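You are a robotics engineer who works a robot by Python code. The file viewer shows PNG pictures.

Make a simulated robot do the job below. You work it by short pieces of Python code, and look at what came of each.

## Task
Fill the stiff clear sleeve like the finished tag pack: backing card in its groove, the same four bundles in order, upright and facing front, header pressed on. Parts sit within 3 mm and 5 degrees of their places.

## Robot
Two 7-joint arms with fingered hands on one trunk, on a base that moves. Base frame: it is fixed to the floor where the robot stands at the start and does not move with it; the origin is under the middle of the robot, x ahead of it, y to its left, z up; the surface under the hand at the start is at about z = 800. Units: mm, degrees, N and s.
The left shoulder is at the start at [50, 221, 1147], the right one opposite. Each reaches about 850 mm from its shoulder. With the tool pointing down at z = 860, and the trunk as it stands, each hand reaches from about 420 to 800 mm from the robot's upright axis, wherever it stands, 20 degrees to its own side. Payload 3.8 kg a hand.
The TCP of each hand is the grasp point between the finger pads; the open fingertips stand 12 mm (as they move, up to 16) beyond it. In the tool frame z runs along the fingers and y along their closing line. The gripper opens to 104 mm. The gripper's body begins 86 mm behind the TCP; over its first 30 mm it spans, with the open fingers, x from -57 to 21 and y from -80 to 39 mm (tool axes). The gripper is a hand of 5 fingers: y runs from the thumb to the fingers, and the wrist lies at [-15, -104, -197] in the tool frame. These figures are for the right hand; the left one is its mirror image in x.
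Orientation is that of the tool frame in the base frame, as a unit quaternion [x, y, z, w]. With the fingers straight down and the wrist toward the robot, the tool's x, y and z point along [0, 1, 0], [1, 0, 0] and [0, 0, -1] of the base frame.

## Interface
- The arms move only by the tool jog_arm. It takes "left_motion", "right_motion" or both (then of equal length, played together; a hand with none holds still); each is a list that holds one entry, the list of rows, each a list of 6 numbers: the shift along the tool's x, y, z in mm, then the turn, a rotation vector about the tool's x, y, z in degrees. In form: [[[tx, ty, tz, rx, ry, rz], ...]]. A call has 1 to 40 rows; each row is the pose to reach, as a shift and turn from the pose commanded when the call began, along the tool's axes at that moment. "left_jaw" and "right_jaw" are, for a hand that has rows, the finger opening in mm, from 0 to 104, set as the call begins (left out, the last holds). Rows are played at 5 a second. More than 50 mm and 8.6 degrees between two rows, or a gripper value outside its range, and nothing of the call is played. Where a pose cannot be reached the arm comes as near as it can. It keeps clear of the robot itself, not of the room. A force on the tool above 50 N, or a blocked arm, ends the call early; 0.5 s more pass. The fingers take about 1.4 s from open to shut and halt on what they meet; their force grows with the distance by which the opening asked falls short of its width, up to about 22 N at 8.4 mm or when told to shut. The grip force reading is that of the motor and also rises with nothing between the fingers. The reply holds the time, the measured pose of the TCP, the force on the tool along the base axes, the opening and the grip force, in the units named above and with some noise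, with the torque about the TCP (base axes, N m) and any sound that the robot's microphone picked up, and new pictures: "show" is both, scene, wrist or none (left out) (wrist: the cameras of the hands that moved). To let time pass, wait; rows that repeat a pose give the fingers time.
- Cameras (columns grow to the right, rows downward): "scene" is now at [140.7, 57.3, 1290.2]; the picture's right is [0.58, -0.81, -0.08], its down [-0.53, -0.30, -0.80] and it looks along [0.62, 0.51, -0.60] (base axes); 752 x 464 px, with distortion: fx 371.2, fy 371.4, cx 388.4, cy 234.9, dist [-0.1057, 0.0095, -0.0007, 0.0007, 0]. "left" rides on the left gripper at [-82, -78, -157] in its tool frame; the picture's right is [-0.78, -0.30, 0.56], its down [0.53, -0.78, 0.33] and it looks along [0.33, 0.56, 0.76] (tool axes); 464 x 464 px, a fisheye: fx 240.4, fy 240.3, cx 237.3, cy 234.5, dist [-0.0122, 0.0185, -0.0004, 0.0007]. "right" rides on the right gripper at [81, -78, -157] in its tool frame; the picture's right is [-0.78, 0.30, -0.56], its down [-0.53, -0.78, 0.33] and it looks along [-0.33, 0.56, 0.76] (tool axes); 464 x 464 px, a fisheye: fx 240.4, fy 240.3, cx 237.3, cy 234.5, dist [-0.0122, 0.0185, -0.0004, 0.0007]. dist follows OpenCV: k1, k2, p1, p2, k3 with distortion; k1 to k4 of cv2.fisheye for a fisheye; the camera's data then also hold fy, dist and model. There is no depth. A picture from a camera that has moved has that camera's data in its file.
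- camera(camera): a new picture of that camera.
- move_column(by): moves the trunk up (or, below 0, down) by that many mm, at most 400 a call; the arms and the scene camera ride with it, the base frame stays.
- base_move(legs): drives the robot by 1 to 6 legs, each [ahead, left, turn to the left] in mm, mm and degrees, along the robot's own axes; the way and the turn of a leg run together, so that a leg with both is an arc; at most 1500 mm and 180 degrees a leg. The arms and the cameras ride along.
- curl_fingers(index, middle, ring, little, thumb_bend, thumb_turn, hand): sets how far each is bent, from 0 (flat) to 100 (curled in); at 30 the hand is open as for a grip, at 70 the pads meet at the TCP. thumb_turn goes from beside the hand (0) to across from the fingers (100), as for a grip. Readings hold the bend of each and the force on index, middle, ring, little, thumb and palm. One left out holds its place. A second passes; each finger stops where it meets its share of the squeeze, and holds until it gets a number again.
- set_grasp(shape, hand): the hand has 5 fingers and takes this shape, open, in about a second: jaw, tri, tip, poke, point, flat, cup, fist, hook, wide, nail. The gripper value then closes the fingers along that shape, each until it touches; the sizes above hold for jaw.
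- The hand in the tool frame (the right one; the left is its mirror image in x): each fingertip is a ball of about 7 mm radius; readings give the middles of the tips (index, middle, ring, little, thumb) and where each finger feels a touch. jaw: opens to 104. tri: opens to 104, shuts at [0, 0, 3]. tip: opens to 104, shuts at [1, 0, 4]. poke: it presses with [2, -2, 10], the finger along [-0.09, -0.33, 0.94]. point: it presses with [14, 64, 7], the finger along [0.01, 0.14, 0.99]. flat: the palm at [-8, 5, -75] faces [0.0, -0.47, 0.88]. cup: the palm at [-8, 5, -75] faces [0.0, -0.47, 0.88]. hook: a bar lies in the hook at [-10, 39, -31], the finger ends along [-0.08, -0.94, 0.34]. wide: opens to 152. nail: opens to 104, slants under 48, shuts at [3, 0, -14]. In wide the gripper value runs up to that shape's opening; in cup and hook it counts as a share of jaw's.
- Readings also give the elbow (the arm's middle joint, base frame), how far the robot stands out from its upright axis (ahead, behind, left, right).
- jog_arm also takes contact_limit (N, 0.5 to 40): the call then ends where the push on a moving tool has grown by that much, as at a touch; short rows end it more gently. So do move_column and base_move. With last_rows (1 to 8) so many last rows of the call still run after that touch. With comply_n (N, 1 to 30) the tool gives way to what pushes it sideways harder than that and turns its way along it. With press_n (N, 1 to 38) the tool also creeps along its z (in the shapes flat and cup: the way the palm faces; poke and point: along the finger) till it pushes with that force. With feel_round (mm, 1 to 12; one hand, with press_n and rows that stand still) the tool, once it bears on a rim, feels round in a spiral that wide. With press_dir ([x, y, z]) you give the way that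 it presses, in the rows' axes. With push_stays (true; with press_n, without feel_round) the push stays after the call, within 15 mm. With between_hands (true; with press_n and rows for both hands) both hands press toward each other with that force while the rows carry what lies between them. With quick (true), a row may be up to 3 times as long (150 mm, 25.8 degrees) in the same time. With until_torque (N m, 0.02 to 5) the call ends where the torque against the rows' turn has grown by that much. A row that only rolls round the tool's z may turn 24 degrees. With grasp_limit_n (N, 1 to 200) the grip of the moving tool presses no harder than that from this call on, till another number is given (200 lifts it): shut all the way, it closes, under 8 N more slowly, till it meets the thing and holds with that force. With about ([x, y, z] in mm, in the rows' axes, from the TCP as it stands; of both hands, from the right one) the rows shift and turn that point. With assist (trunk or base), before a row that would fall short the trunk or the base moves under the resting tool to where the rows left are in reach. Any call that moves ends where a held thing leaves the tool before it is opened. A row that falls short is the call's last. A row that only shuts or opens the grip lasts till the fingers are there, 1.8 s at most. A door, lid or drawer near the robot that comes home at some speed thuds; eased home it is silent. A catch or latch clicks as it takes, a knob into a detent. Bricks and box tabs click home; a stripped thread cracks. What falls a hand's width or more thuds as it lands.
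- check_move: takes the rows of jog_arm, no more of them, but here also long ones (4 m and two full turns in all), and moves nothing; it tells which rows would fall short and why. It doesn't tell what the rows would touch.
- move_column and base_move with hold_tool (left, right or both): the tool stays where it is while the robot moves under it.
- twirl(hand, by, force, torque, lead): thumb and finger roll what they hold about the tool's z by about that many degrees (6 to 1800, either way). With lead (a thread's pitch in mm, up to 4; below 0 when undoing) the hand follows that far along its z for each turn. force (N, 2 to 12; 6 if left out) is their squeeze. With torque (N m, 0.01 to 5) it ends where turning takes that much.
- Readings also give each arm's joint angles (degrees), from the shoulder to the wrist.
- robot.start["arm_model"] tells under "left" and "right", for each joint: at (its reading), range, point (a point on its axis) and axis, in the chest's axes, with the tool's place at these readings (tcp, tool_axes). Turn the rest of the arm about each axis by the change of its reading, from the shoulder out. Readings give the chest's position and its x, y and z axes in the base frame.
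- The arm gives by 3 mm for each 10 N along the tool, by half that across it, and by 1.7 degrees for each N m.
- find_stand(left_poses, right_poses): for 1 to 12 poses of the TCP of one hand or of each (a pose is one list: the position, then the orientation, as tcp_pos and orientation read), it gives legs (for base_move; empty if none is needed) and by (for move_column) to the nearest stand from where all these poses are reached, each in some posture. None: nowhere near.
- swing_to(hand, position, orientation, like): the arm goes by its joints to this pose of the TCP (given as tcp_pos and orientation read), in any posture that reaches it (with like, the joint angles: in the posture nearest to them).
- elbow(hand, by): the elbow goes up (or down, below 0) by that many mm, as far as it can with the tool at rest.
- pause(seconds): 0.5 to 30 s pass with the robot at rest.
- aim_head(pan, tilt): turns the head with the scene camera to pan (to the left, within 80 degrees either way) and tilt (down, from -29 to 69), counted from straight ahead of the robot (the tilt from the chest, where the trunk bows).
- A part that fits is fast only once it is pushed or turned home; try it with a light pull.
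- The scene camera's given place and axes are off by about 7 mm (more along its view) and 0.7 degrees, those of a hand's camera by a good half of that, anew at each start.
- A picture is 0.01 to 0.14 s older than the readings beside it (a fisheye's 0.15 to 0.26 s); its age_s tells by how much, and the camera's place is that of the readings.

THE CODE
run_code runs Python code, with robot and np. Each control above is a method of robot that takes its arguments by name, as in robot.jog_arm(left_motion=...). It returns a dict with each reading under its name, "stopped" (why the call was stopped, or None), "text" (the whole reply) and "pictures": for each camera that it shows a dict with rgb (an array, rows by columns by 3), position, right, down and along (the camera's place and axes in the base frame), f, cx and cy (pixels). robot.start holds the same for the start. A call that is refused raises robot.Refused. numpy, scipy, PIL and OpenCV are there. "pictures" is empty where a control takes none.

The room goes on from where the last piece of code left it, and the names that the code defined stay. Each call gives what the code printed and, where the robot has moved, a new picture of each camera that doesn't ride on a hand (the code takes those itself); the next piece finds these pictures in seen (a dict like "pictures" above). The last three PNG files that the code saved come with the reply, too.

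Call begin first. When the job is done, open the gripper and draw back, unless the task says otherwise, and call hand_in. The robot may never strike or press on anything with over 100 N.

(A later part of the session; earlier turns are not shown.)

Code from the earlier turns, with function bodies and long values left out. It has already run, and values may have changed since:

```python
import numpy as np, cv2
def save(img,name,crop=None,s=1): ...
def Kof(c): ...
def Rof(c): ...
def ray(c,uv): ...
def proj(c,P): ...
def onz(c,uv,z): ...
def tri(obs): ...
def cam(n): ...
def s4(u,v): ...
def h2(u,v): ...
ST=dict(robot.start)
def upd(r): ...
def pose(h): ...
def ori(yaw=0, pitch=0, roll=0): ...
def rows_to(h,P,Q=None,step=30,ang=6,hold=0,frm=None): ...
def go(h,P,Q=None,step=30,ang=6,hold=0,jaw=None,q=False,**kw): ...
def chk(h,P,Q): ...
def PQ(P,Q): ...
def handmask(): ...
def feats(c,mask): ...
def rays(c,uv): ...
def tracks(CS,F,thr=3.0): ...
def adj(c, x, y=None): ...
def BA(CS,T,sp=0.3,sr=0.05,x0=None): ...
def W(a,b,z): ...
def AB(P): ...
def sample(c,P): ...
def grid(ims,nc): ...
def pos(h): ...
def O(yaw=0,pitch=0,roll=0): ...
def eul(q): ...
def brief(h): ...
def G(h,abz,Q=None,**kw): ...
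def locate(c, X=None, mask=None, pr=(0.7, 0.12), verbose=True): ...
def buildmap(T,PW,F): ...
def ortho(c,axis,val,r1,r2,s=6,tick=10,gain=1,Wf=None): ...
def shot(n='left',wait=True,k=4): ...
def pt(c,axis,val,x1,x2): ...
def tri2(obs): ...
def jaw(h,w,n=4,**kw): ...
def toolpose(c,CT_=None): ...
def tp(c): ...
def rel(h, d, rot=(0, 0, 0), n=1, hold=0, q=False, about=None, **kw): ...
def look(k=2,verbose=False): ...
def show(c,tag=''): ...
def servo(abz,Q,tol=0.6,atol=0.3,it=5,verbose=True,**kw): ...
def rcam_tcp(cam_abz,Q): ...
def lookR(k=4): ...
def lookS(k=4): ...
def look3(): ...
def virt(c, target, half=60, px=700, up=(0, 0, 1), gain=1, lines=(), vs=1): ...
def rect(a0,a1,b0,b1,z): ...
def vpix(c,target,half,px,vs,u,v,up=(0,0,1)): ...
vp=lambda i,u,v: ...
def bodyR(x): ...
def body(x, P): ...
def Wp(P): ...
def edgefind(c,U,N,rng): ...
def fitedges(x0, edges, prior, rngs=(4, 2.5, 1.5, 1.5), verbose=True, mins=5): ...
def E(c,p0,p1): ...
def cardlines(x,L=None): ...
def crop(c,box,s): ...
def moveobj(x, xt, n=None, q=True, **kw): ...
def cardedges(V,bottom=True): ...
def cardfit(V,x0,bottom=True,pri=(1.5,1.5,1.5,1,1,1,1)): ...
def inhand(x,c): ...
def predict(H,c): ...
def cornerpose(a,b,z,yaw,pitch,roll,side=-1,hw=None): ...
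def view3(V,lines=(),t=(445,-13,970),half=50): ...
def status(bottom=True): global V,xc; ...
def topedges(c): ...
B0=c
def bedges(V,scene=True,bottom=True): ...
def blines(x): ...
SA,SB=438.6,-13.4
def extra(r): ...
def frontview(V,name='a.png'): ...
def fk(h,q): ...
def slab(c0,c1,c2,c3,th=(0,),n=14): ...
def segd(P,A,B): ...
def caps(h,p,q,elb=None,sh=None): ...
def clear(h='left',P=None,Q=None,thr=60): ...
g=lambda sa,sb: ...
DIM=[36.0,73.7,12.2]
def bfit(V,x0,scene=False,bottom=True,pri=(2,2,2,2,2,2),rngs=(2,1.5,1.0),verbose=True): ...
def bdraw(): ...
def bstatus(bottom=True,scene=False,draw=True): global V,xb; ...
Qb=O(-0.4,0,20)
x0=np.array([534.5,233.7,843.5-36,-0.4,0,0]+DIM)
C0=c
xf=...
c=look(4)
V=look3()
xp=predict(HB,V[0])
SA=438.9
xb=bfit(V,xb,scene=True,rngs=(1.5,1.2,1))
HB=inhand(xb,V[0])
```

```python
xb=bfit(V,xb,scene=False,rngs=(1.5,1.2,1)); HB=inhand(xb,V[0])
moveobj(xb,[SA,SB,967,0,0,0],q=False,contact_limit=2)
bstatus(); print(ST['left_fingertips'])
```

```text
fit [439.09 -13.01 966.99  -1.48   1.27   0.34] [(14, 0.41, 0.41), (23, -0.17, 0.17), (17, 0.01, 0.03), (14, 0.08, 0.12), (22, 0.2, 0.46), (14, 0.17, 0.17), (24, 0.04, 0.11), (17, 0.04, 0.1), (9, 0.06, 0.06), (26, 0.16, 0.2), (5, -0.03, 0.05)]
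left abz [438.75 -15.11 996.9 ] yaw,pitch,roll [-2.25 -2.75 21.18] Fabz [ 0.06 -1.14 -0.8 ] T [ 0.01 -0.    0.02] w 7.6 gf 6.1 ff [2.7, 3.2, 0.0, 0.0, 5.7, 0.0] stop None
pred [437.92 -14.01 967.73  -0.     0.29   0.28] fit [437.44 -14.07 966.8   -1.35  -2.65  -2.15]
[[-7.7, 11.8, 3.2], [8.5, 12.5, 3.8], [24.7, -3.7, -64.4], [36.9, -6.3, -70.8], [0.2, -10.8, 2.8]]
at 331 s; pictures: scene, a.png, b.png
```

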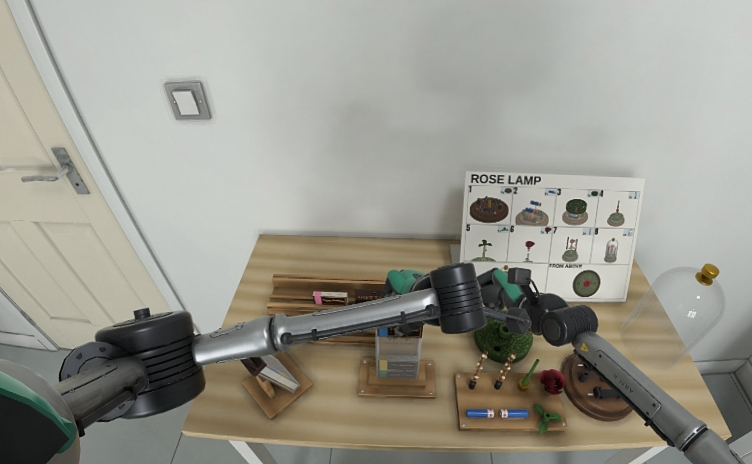

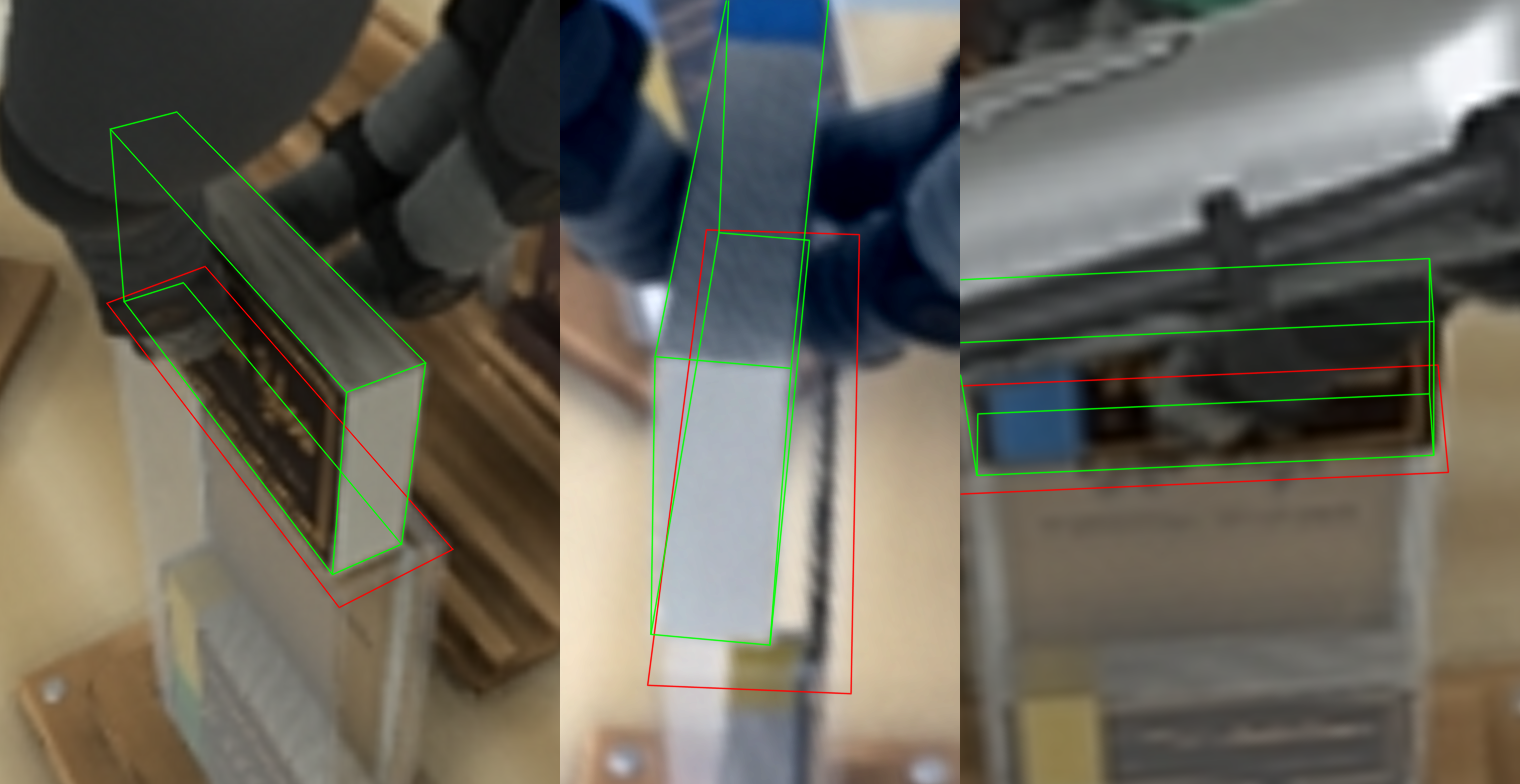

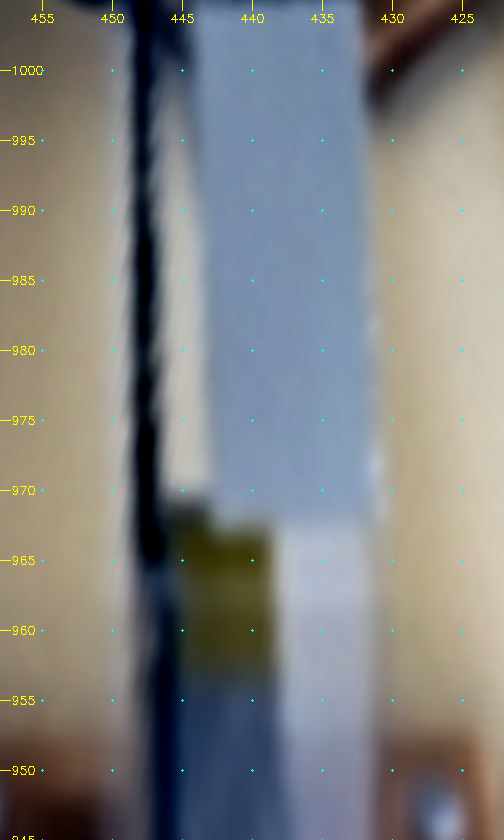

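```python
def align(z=966.8,it=6):
    global HB,xb
    for i in range(it):
        xb=bfit(V,xb,scene=False,rngs=(1.5,1.2,1),verbose=False); HB=inhand(xb,V[0])
        e=xb[:6]-np.array([SA,SB,z,0,0,0])
        if abs(e[0])<0.6 and abs(e[1])<0.9 and abs(e[3])<0.55 and abs(e[4])<1.6 and abs(e[5])<1.3: print('aligned',xb[:6]); return True
        r=moveobj(xb,[SA,SB,z,0,0,0],contact_limit=2)
        bstatus(draw=False)
        if r['stopped']: return False
    return False
if align():
    r=rel('left',(SA-xb[0],SB-xb[1],-8),n=6,contact_limit=1.5)
    bstatus(bottom=False)
else: bdraw()
```

```text
pred [439.68 -12.88 967.23  -0.05  -0.38  -0.23] fit [439.62 -12.92 967.28  -0.03  -0.55  -0.18]
pred [438.19 -14.17 965.97  -0.1   -0.03  -0.18] fit [438.07 -14.07 965.84   0.82  -0.67  -0.19]
pred [439.54 -13.94 967.93   0.44   0.03   0.16] fit [439.66 -14.13 968.89   1.02   2.09   1.72]
pred [438.35 -13.43 967.04  -0.06   0.12   0.16] fit [437.96 -13.39 967.     0.24  -0.31   0.12]
pred [439.59 -12.55 967.24  -0.28   0.12   0.13] fit [439.8  -12.38 967.2   -0.65   0.05   0.96]
pred [438.99 -13.2  966.27   0.14   0.2   -0.31] fit [439.12 -13.18 966.06   0.03   0.22  -0.48]
at 338 s; pictures: scene, a.png, b.png
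```

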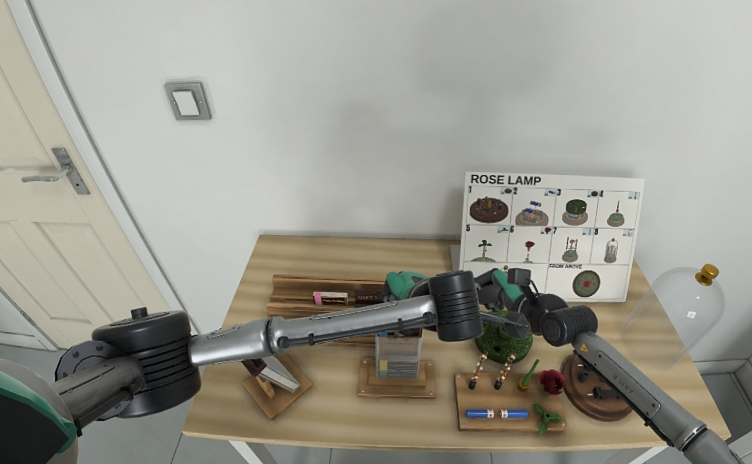

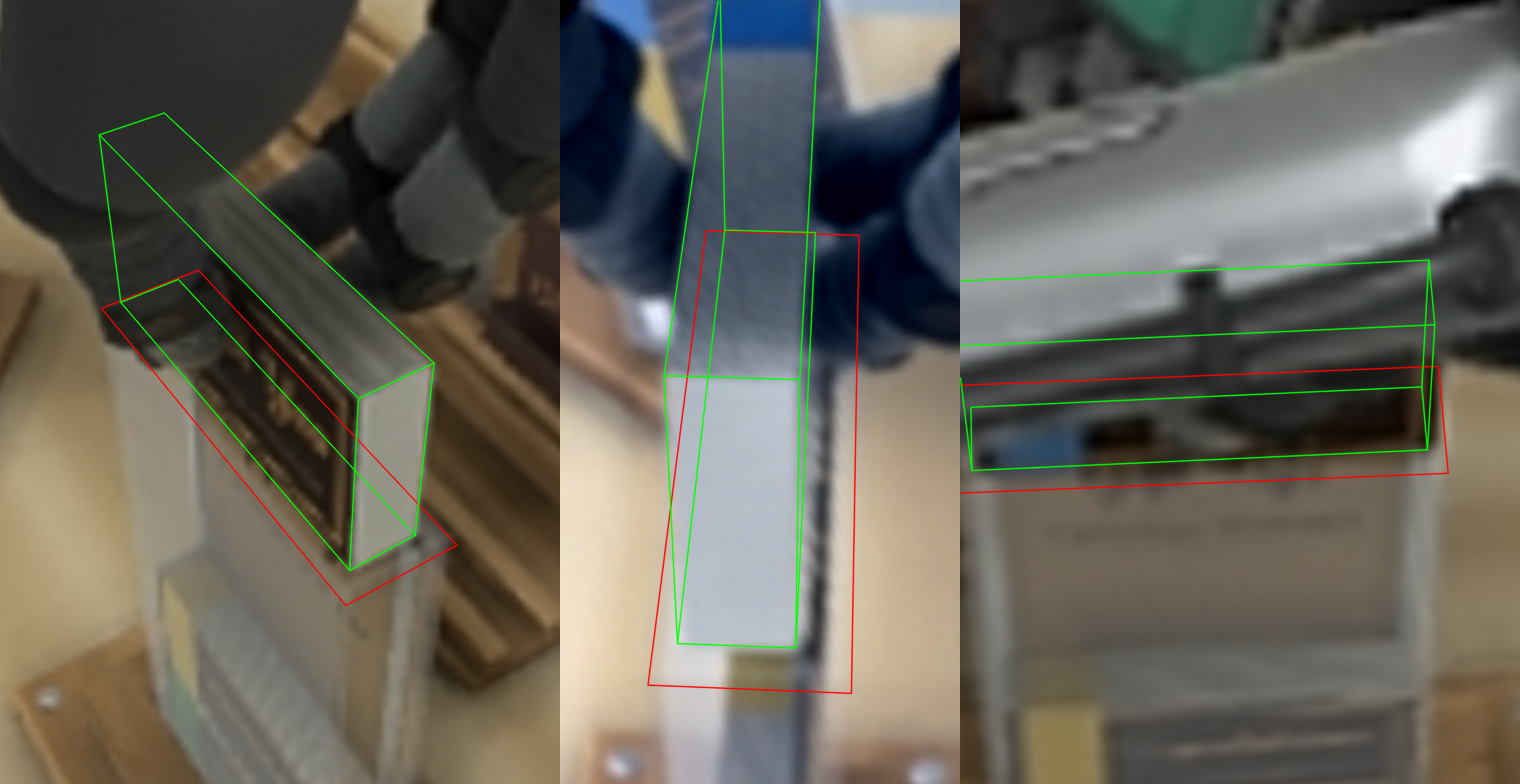

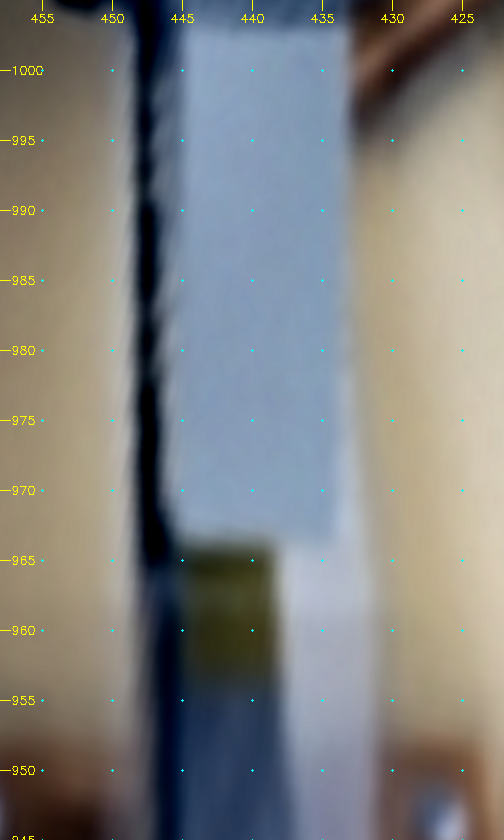

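```python
HB=inhand(xb,V[0])
r=rel('left',(-0.4,-0.2,-7),n=6,contact_limit=1.5)
bstatus(bottom=False)
```

```text
left abz [439.22 -14.4  987.6 ] yaw,pitch,roll [-1.17 -0.52 20.77] Fabz [-0.91  0.51  0.7 ] T [-0.01 -0.02  0.04] w 8.7 gf 5.8 ff [2.5, 3.8, 0.0, 0.0, 6.4, 0.0] stop None
pred [438.86 -14.05 958.89   0.06   0.2   -0.46] fit [439.33 -14.06 959.32  -0.31   1.05  -0.53]
at 340 s; pictures: scene, a.png, b.png
```

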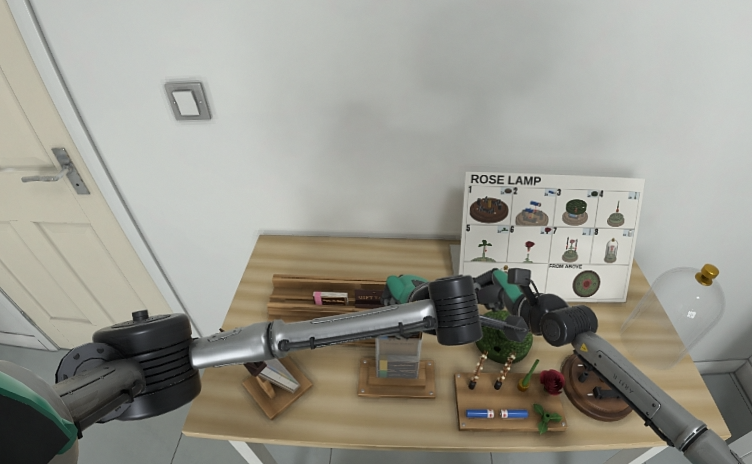

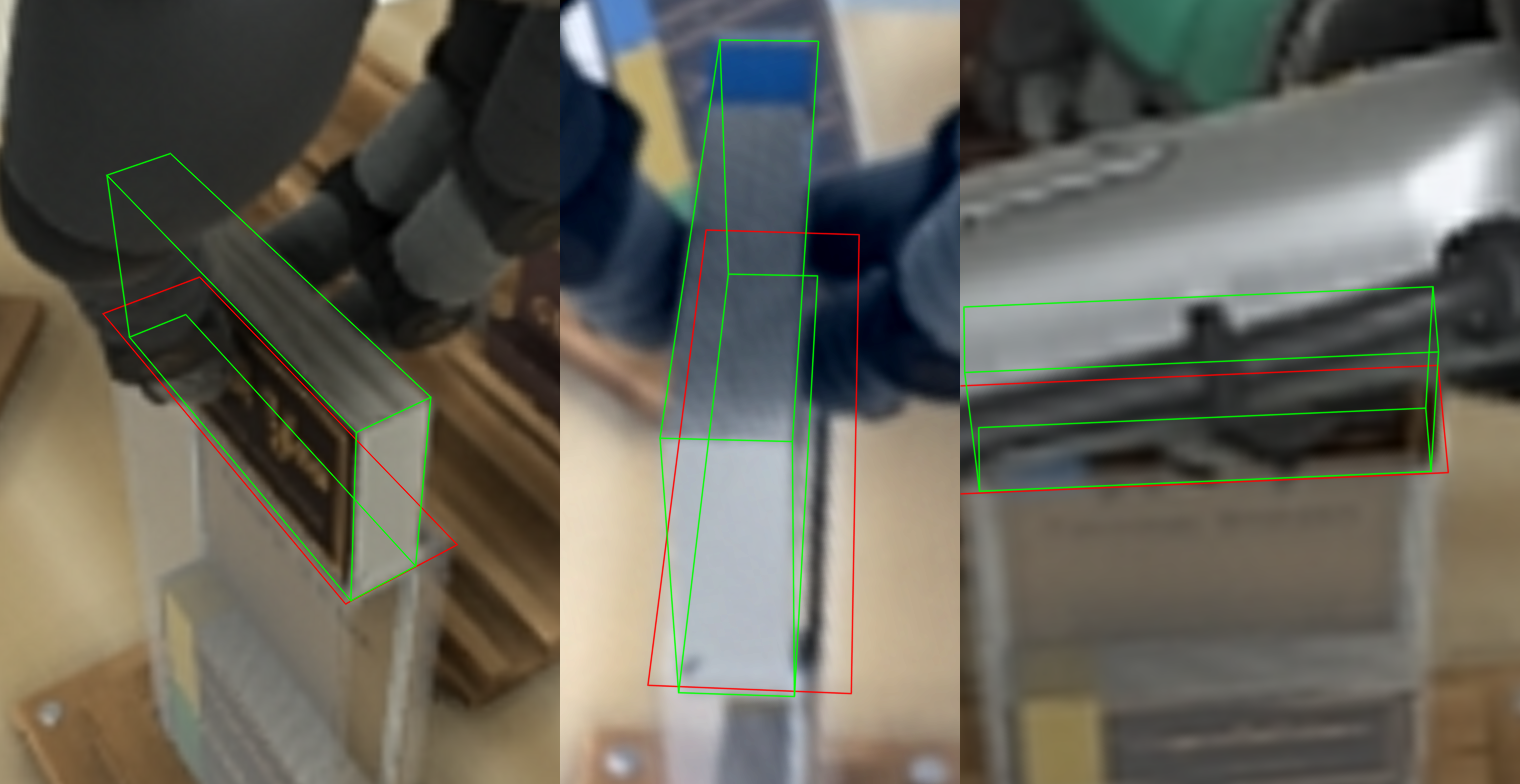

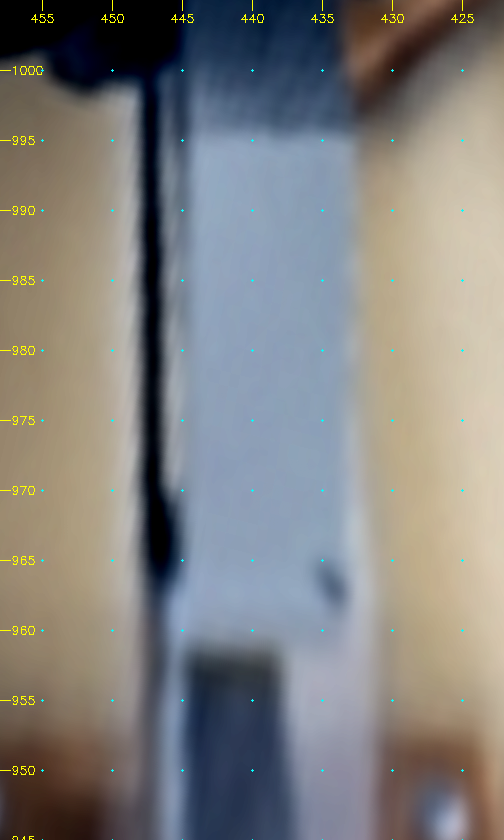

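```python
r=rel('left',(0,0.4,-9),n=6,contact_limit=1.5)
bstatus(bottom=False); show(V[0])
```

```text
left abz [440.37 -12.4  978.6 ] yaw,pitch,roll [-1.17 -0.54 20.61] Fabz [-0.39  0.09  0.9 ] T [0.   0.01 0.  ] w 9.0 gf 6.4 ff [4.2, 3.5, 0.0, 0.0, 6.5, 0.0] stop stopped in row 6 (left hand): the force on the tool changed by as much as was asked; the commanded pose now lies on the row's line, as far along as the tool got
pred [439.85 -14.06 951.27   0.12   0.26  -0.44] fit [440.7  -13.74 952.59  -0.44   2.38  -0.23]
 cam [439.99 -14.6  979.76] [-1.04 -0.45 20.63] | tcp [440.35 -12.49 978.6 ] [-1.17 -0.54 20.61]
at 343 s; pictures: scene, a.png, b.png
```

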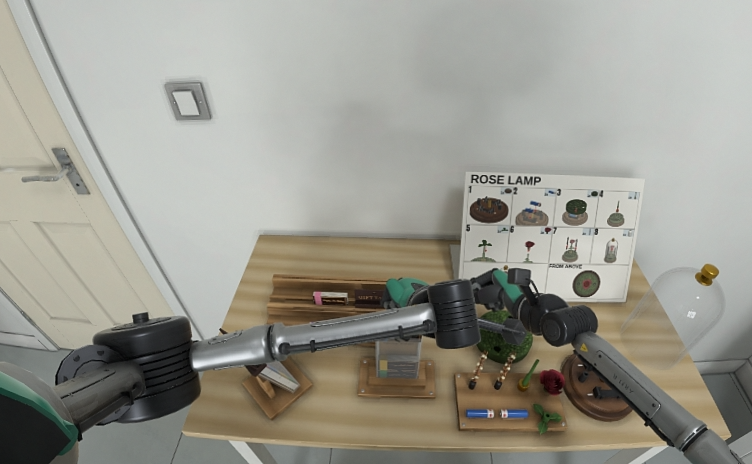

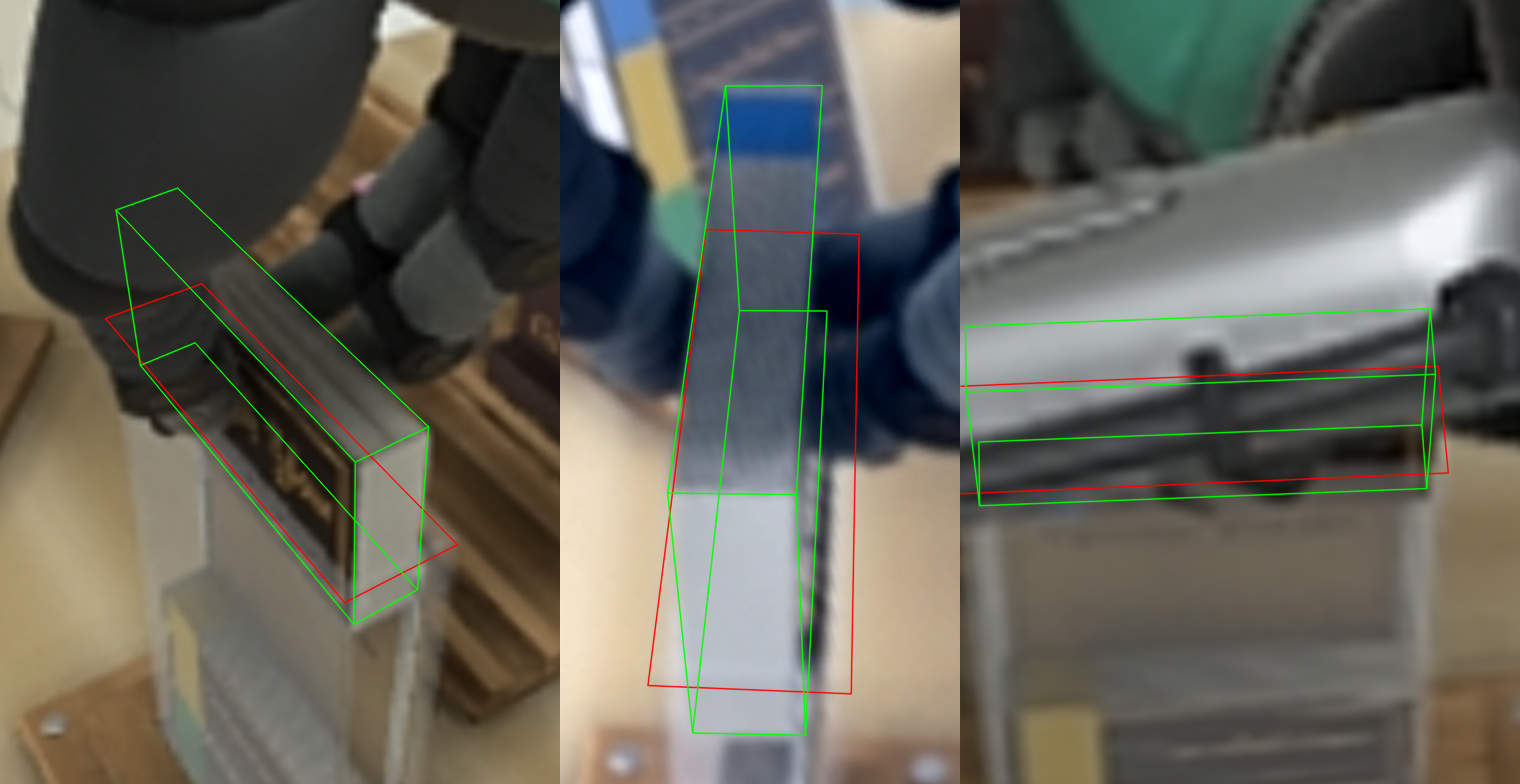

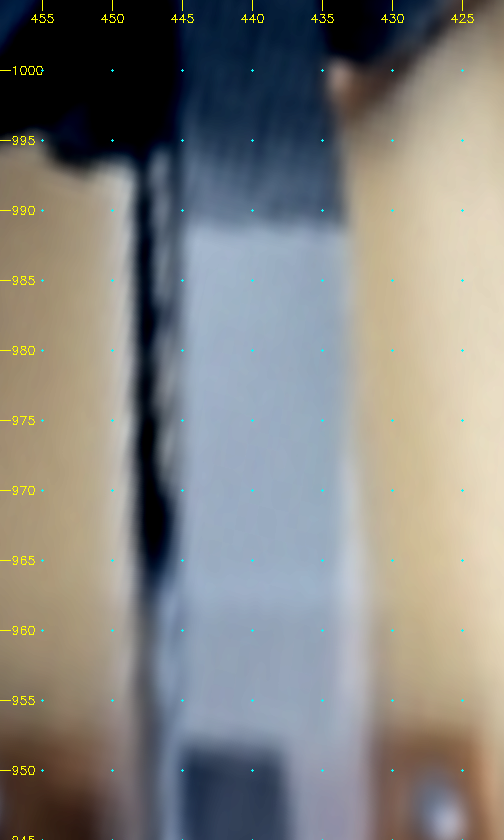

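```python
rel('left',(-0.5,0,1.6))
bstatus(bottom=False,draw=False)
r=jaw('left',30,n=5); extra(r); brief('left')
r=rel('left',(0,0,35),n=3); extra(r)
G('left',(500,100,1020),O(0,20))
V=look3(); frontview(V)
```

```text
left abz [438.11 -13.85 981.7 ] yaw,pitch,roll [-1.17 -0.52 20.77] Fabz [ 0.58 -0.64 -0.3 ] T [-0.02  0.01 -0.02] w 9.0 gf 6.3 ff [2.5, 3.7, 0.1, 0.1, 6.2, 0.0] stop None
pred [439.09 -14.17 952.63   0.13   0.23  -0.41] fit [438.64 -14.88 953.31   0.03   0.32  -1.32]
left abz [438.32 -13.79 982.  ] yaw,pitch,roll [-1.17 -0.52 20.77] Fabz [ 1.07 -0.23 -0.2 ] T [ 0.02 -0.02  0.02] w 27.8 gf 0.0 ff [0.0, 0.0, 0.0, 0.0, 0.0, 0.0] stop None
left abz [ 439.13  -14.79 1015.6 ] yaw,pitch,roll [-1.17 -0.54 20.61] Fabz [-0.3  -0.45 -0.4 ] T [-0.03  0.03 -0.01] w 27.8 gf 0.1 ff [0.0, 0.0, 0.1, 0.0, 0.0, 0.0] stop None
left abz [ 497.88  100.24 1021.4 ] yaw,pitch,roll [-0.07 19.51  0.21] Fabz [ 0.   0.  -0.1] T [-0.01 -0.05  0.  ] w 27.8 gf 0.1 ff [0.0, 0.1, 0.1, 0.0, 0.1, 0.1] stop None
at 349 s; pictures: scene, a.png
```

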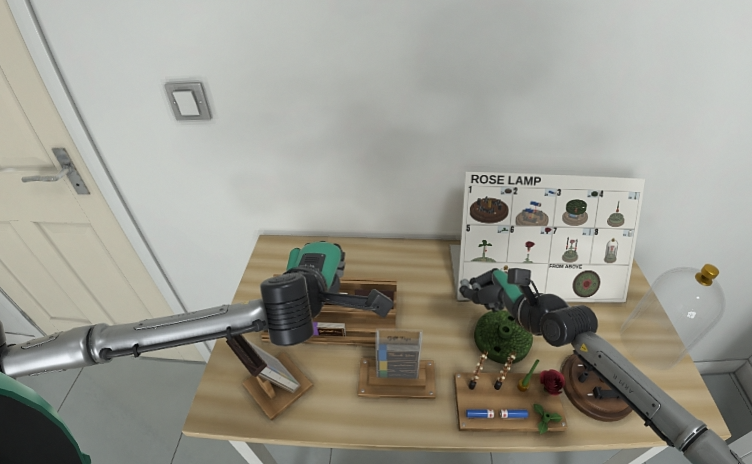

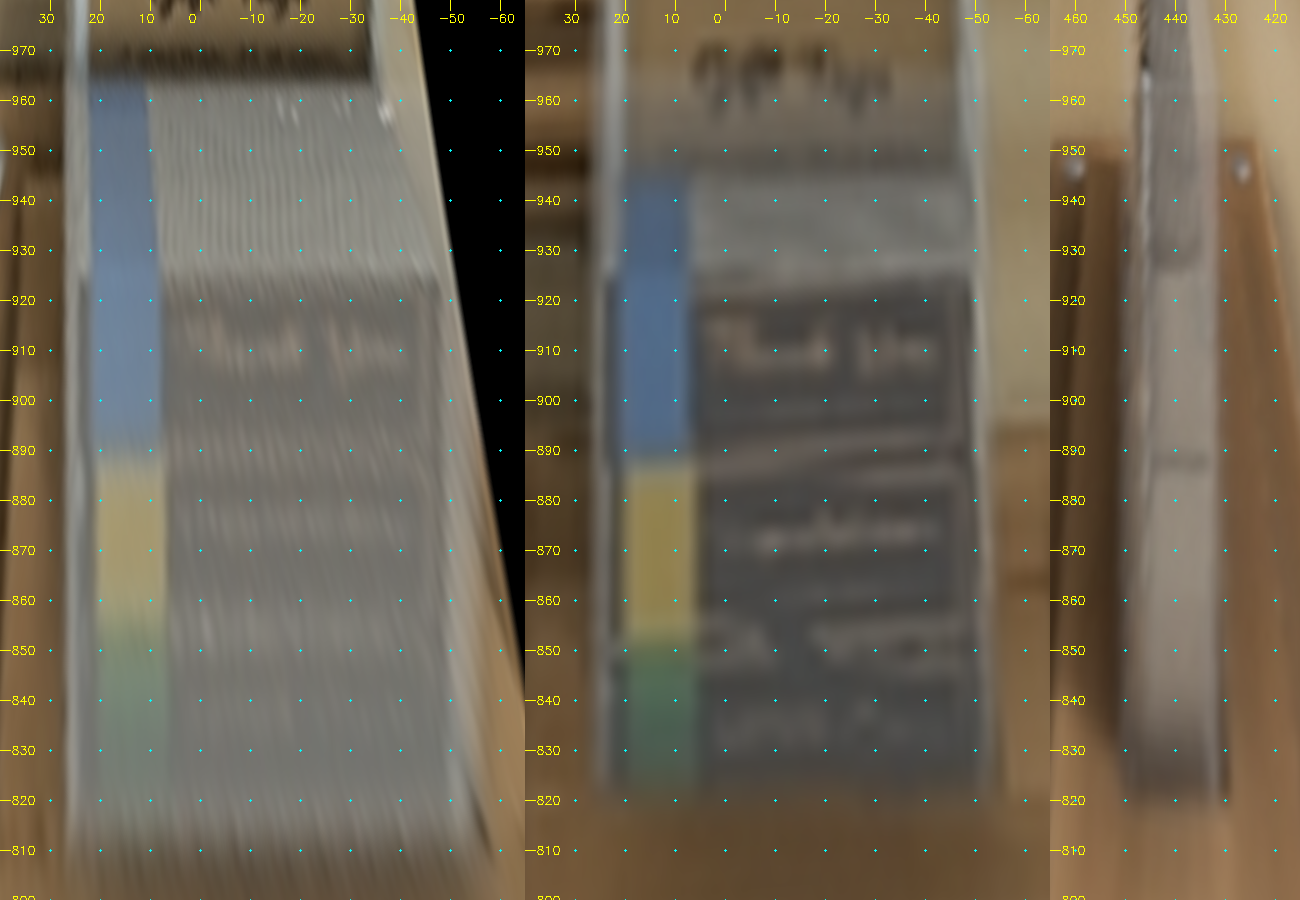

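```python
G('left',(599.5,136.6,940),O(-0.4),jaw=32); clear()
c=servo((599.5,136.6,885),O(-0.4),it=2,tol=0.8,contact_limit=3); clear()
r=rel('left',(0,0,-24),n=8,contact_limit=2); clear()
c=look(4,True); show(c)
def lfit(c,x0,pri): return np.r_[fitedges(x0[:6],[(cc,(lambda fn:(lambda x:fn(np.r_[x,DIM])))(fn)) for cc,fn in bedges((c,c,c),False,False)[:4]],pri,rngs=(2,1.5,1)),DIM]
x0=np.array([599,136.6,865.5-36,-0.4,0,0]+DIM); xf=lfit(c,x0,[1.5,1.5,.7,.2,.2,.2])
p_,q_=c['tool']; print('tip mid',AB(p_+q_.apply([0,-0.5,3.5])),'top mid',body(xf,(0,0,36)))
save(np.hstack([crop(B0,(200,220,330,340),6),crop(c,(200,220,330,340),6)]),'a.png')
```

```text
left abz [602.64 137.58 939.9 ] yaw,pitch,roll [-0.28  0.07 -0.09] Fabz [ 0.71  0.46 -0.2 ] T [-0.01  0.04  0.01] w 33.3 gf 0.0 ff [0.1, 0.0, 0.1, 0.0, 0.0, 0.0] stop None
clear {}
servo 2 cam [600.66 137.11 885.84] [-0.96 -0.06 -0.31] | tcp [599.04 137.03 887.2 ] [-0.85 -0.1  -0.23]
clear {}
left abz [598.66 137.63 862.4 ] yaw,pitch,roll [-0.85 -0.1  -0.23] Fabz [ 0.9   0.83 -0.5 ] T [0.01 0.01 0.  ] w 33.3 gf 0.0 ff [0.0, 0.0, 0.0, 0.0, 0.0, 0.0] stop None
clear {'palm-header': 59}
locate n 18 med 0.56 y [ 0.47 -0.99 -1.23 -0.15 -0.2   0.05]
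 cam [598.97 136.36 863.65] [-0.67 -0.06  0.05] | tcp [598.56 137.65 862.5 ] [-0.85 -0.1  -0.23]
fit [599.49 136.8  829.75  -0.49  -0.06   0.04] [(15, -0.0, 0.05), (27, -0.01, 0.05), (10, -0.11, 0.11), (9, 0.15, 0.15)]
tip mid [598.46 136.37 860.16] top mid [599.53 136.77 865.75]
at 358 s; pictures: scene, a.png
```

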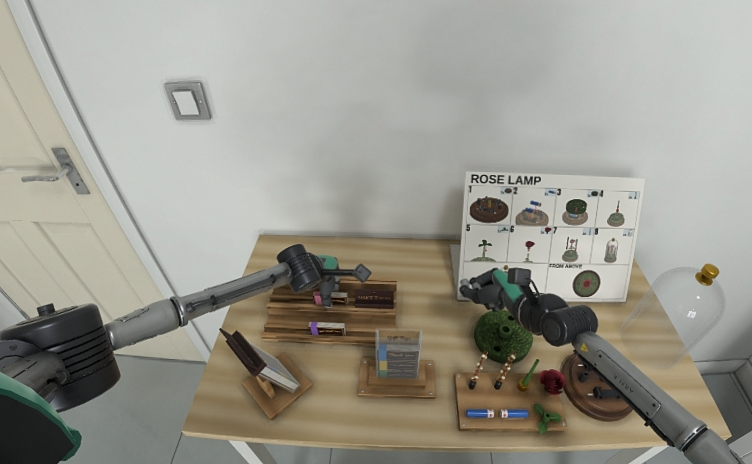

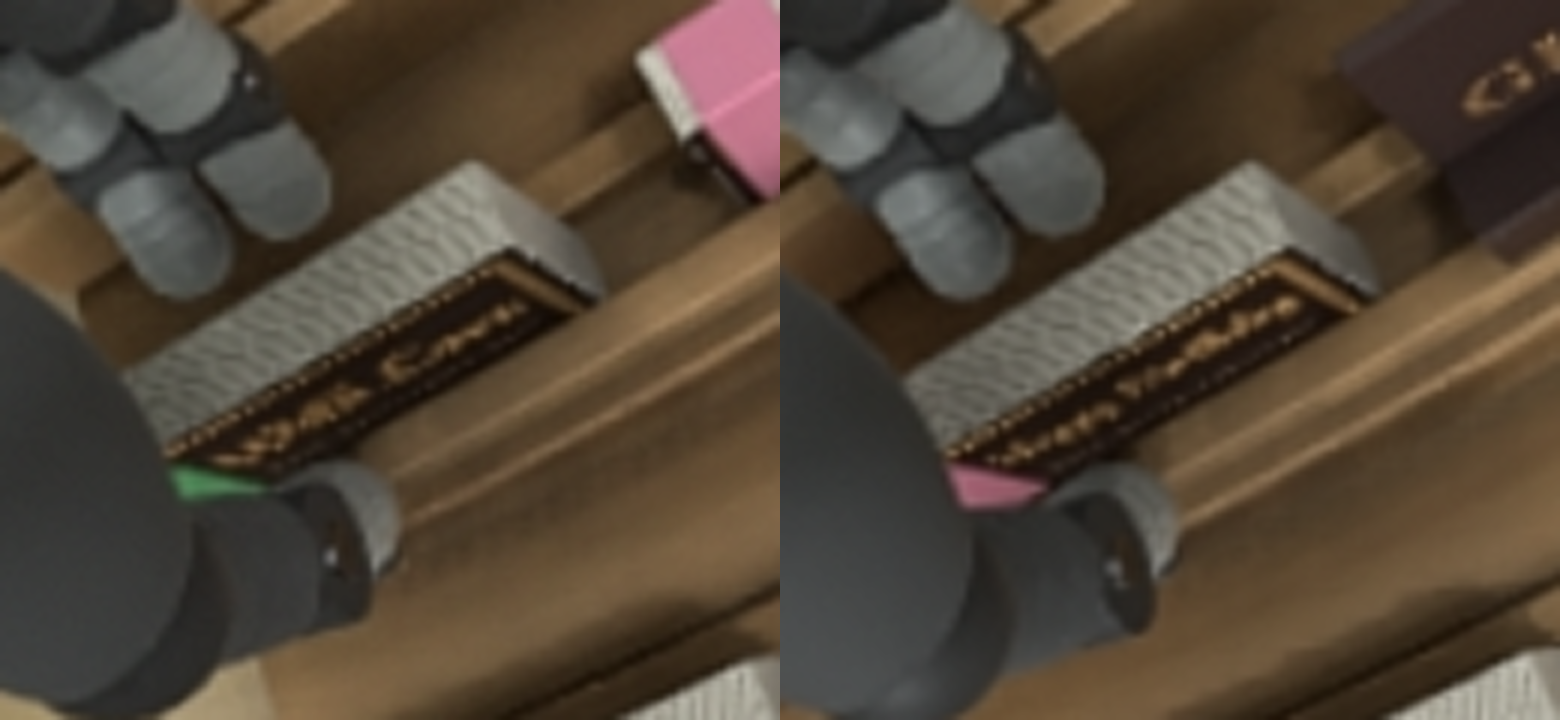

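```python
rel('left',(0.9,0.3,-2.5),contact_limit=2)
jaw('left',18,n=3,grasp_limit_n=6)
r=jaw('left',0,n=8,grasp_limit_n=6); brief('left'); print(ST['left_fingertips'],ST['left_touch'])
c=look(4); xf=lfit(c,x0,[1.5,1.5,.7,.5,.5,.2]); HB=inhand(xf,c); print(HB[0])
rel('left',(0,0,25),n=5,contact_limit=4)
G('left',(590,130,960),O(),step=15)
G('left',(520,70,1025),O(),step=20)
G('left',(439.5,-13.4,1015),O(),step=15)
V=look3(); xp=predict(HB,V[0]); print(xp); xb=bfit(V,xp,scene=True,rngs=(2.5,2,1.5,1)); HB=inhand(xb,V[0]); bdraw()
```

```text
left abz [599.44 138.38 861.4 ] yaw,pitch,roll [-0.85 -0.1  -0.23] Fabz [-0.63 -0.07 -0.5 ] T [ 0.02  0.02 -0.01] w 33.3 gf 0.1 ff [0.0, 0.0, 0.0, 0.0, 0.1, 0.0] stop None
left abz [599.08 138.15 861.4 ] yaw,pitch,roll [-0.85 -0.1  -0.23] Fabz [ 0.31 -0.48  0.3 ] T [-0.02 -0.01  0.01] w 7.6 gf 6.2 ff [2.5, 3.3, 0.1, 0.0, 6.0, 0.0] stop None
[[-7.8, 10.5, 3.3], [9.3, 9.6, 3.8], [24.9, -4.7, -66.6], [37.0, -4.8, -71.2], [0.0, -11.3, 2.8]] [[-8.6, 6.4, 4.0], [9.3, 5.1, 4.0], None, None, [-0.1, -6.8, 3.1]]
fit [599.03 136.58 829.44   0.41  -0.55  -0.06] [(16, 0.02, 0.06), (27, -0.01, 0.07), (10, -0.09, 0.09), (9, 0.13, 0.13)]
[-0.38 -0.71 31.03]
left abz [599.1  136.81 887.  ] yaw,pitch,roll [-0.85 -0.1  -0.23] Fabz [ 0.62 -0.44 -0.5 ] T [ 0.01 -0.   -0.04] w 7.0 gf 5.9 ff [2.6, 3.2, 0.0, 0.1, 5.9, 0.0] stop None
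left abz [591.34 129.4  958.7 ] yaw,pitch,roll [-0.12  0.2   0.31] Fabz [-0.18 -1.29  0.1 ] T [-0.    0.03 -0.01] w 7.0 gf 5.8 ff [2.6, 3.4, 0.1, 0.1, 5.9, 0.0] stop None
left abz [ 519.41   71.29 1025.6 ] yaw,pitch,roll [0.45 0.18 0.14] Fabz [-0.86  0.29 -1.  ] T [ 0.02 -0.02  0.  ] w 7.0 gf 6.1 ff [2.6, 3.1, 0.0, 0.0, 5.9, 0.0] stop None
left abz [ 439.93  -13.02 1015.9 ] yaw,pitch,roll [-0.28 -0.36 -0.29] Fabz [-0.09 -0.39 -0.8 ] T [-0.01  0.    0.01] w 6.9 gf 6.0 ff [2.7, 3.2, 0.1, 0.1, 5.8, 0.0] stop None
[439.01 -12.81 983.64   0.97  -0.71  -0.32  36.    73.7   12.2 ]
fit [438.61 -13.72 984.53   1.32  -0.13  -1.73] [(16, 0.24, 0.24), (27, -0.1, 0.1), (10, -0.16, 0.16), (9, 0.08, 0.08), (26, 0.1, 0.11), (17, -0.03, 0.19), (21, -0.08, 0.1), (15, 0.18, 0.21), (10, 0.09, 0.17), (27, -0.02, 0.22), (6, -0.48, 0.48), (20, -0.07, 0.19), (6, -0.04, 0.04), (4, 0.07, 0.07)]
at 370 s; pictures: scene, a.png, b.png
```

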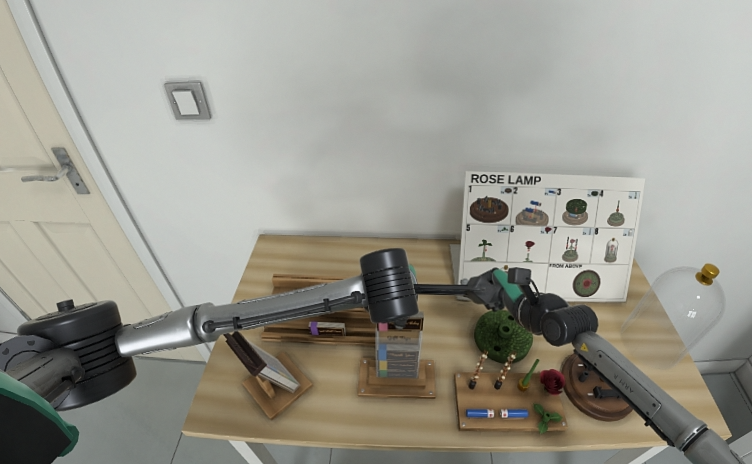

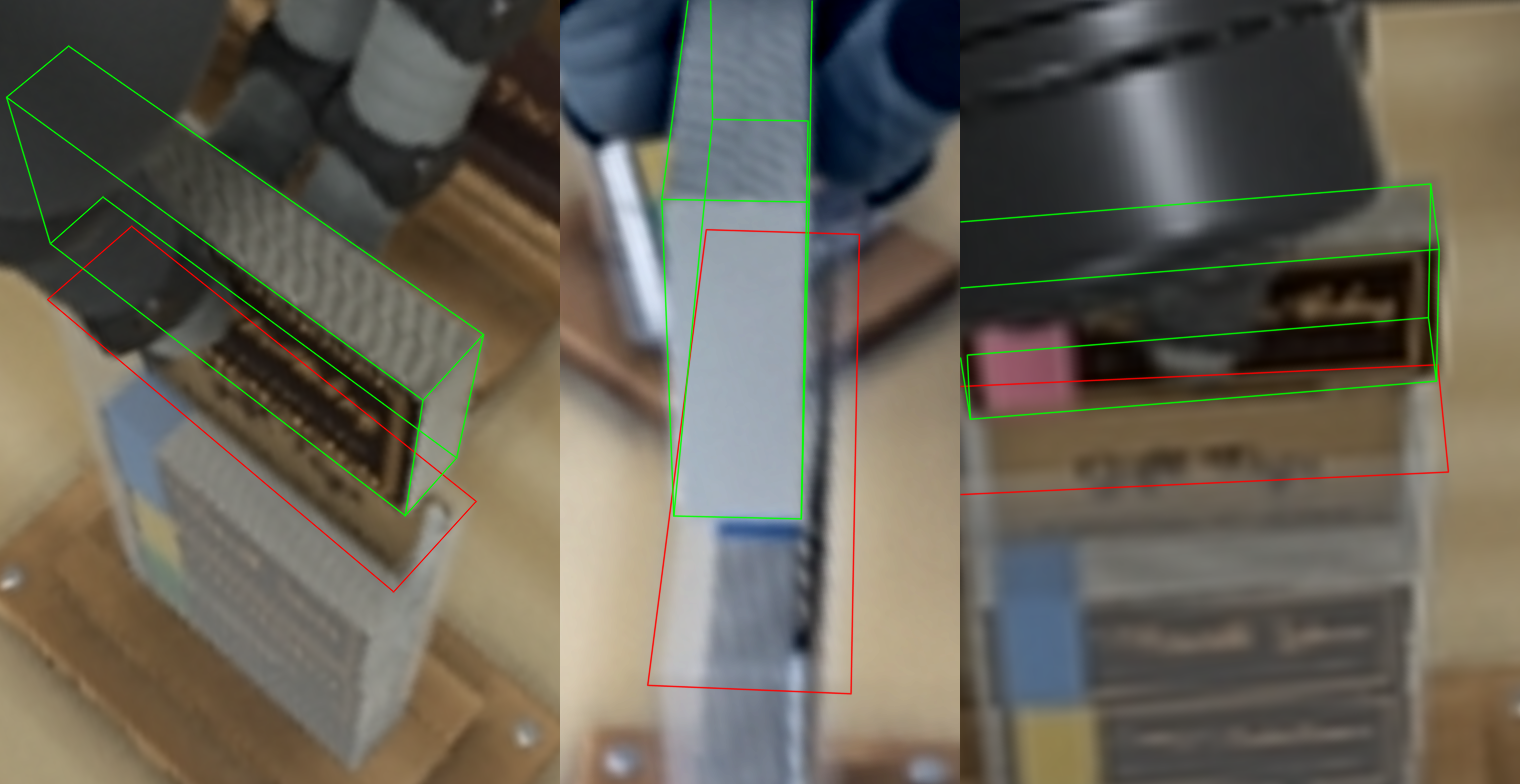

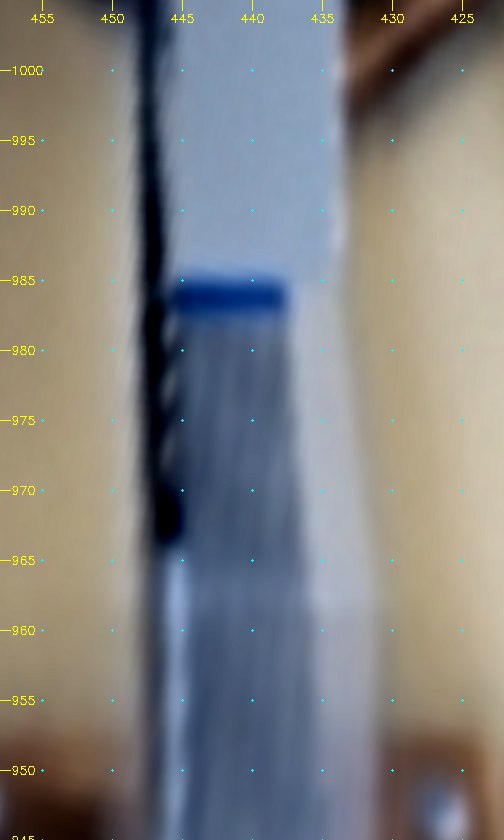

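```python
SA=438.4
if align(it=8):
    r=rel('left',(SA-xb[0],SB-xb[1],-8),n=6,contact_limit=1.5)
    bstatus(bottom=False)
else: bdraw()
```

```text
pred [437.65 -13.87 967.02  -0.17   0.02   0.2 ] fit [437.32 -13.79 966.75   0.13  -0.62   0.22]
pred [438.47 -14.06 966.49   0.14   0.15  -0.29] fit [437.68 -13.83 967.15  -0.66  -1.24   0.2 ]
pred [437.78 -12.72 966.89  -0.2   -0.27   0.3 ] fit [436.95 -12.68 967.84  -0.43  -1.55   0.52]
pred [438.71 -13.44 967.11   0.07  -0.1   -0.  ] fit [438.73 -13.66 966.59  -0.24  -0.47  -0.6 ]
aligned [438.74 -13.67 966.58  -0.25  -0.47  -0.62]
left abz [438.71 -12.96 988.2 ] yaw,pitch,roll [-0.83  3.19  0.98] Fabz [0.41 0.93 0.8 ] T [ 0.03 -0.02  0.02] w 7.6 gf 5.7 ff [2.3, 3.7, 0.0, 0.0, 6.2, 0.0] stop None
pred [437.88 -14.3  958.37  -0.28  -0.48  -0.61] fit [438.52 -14.55 958.56   1.17   1.53  -0.08]
at 377 s; pictures: scene, a.png, b.png
```

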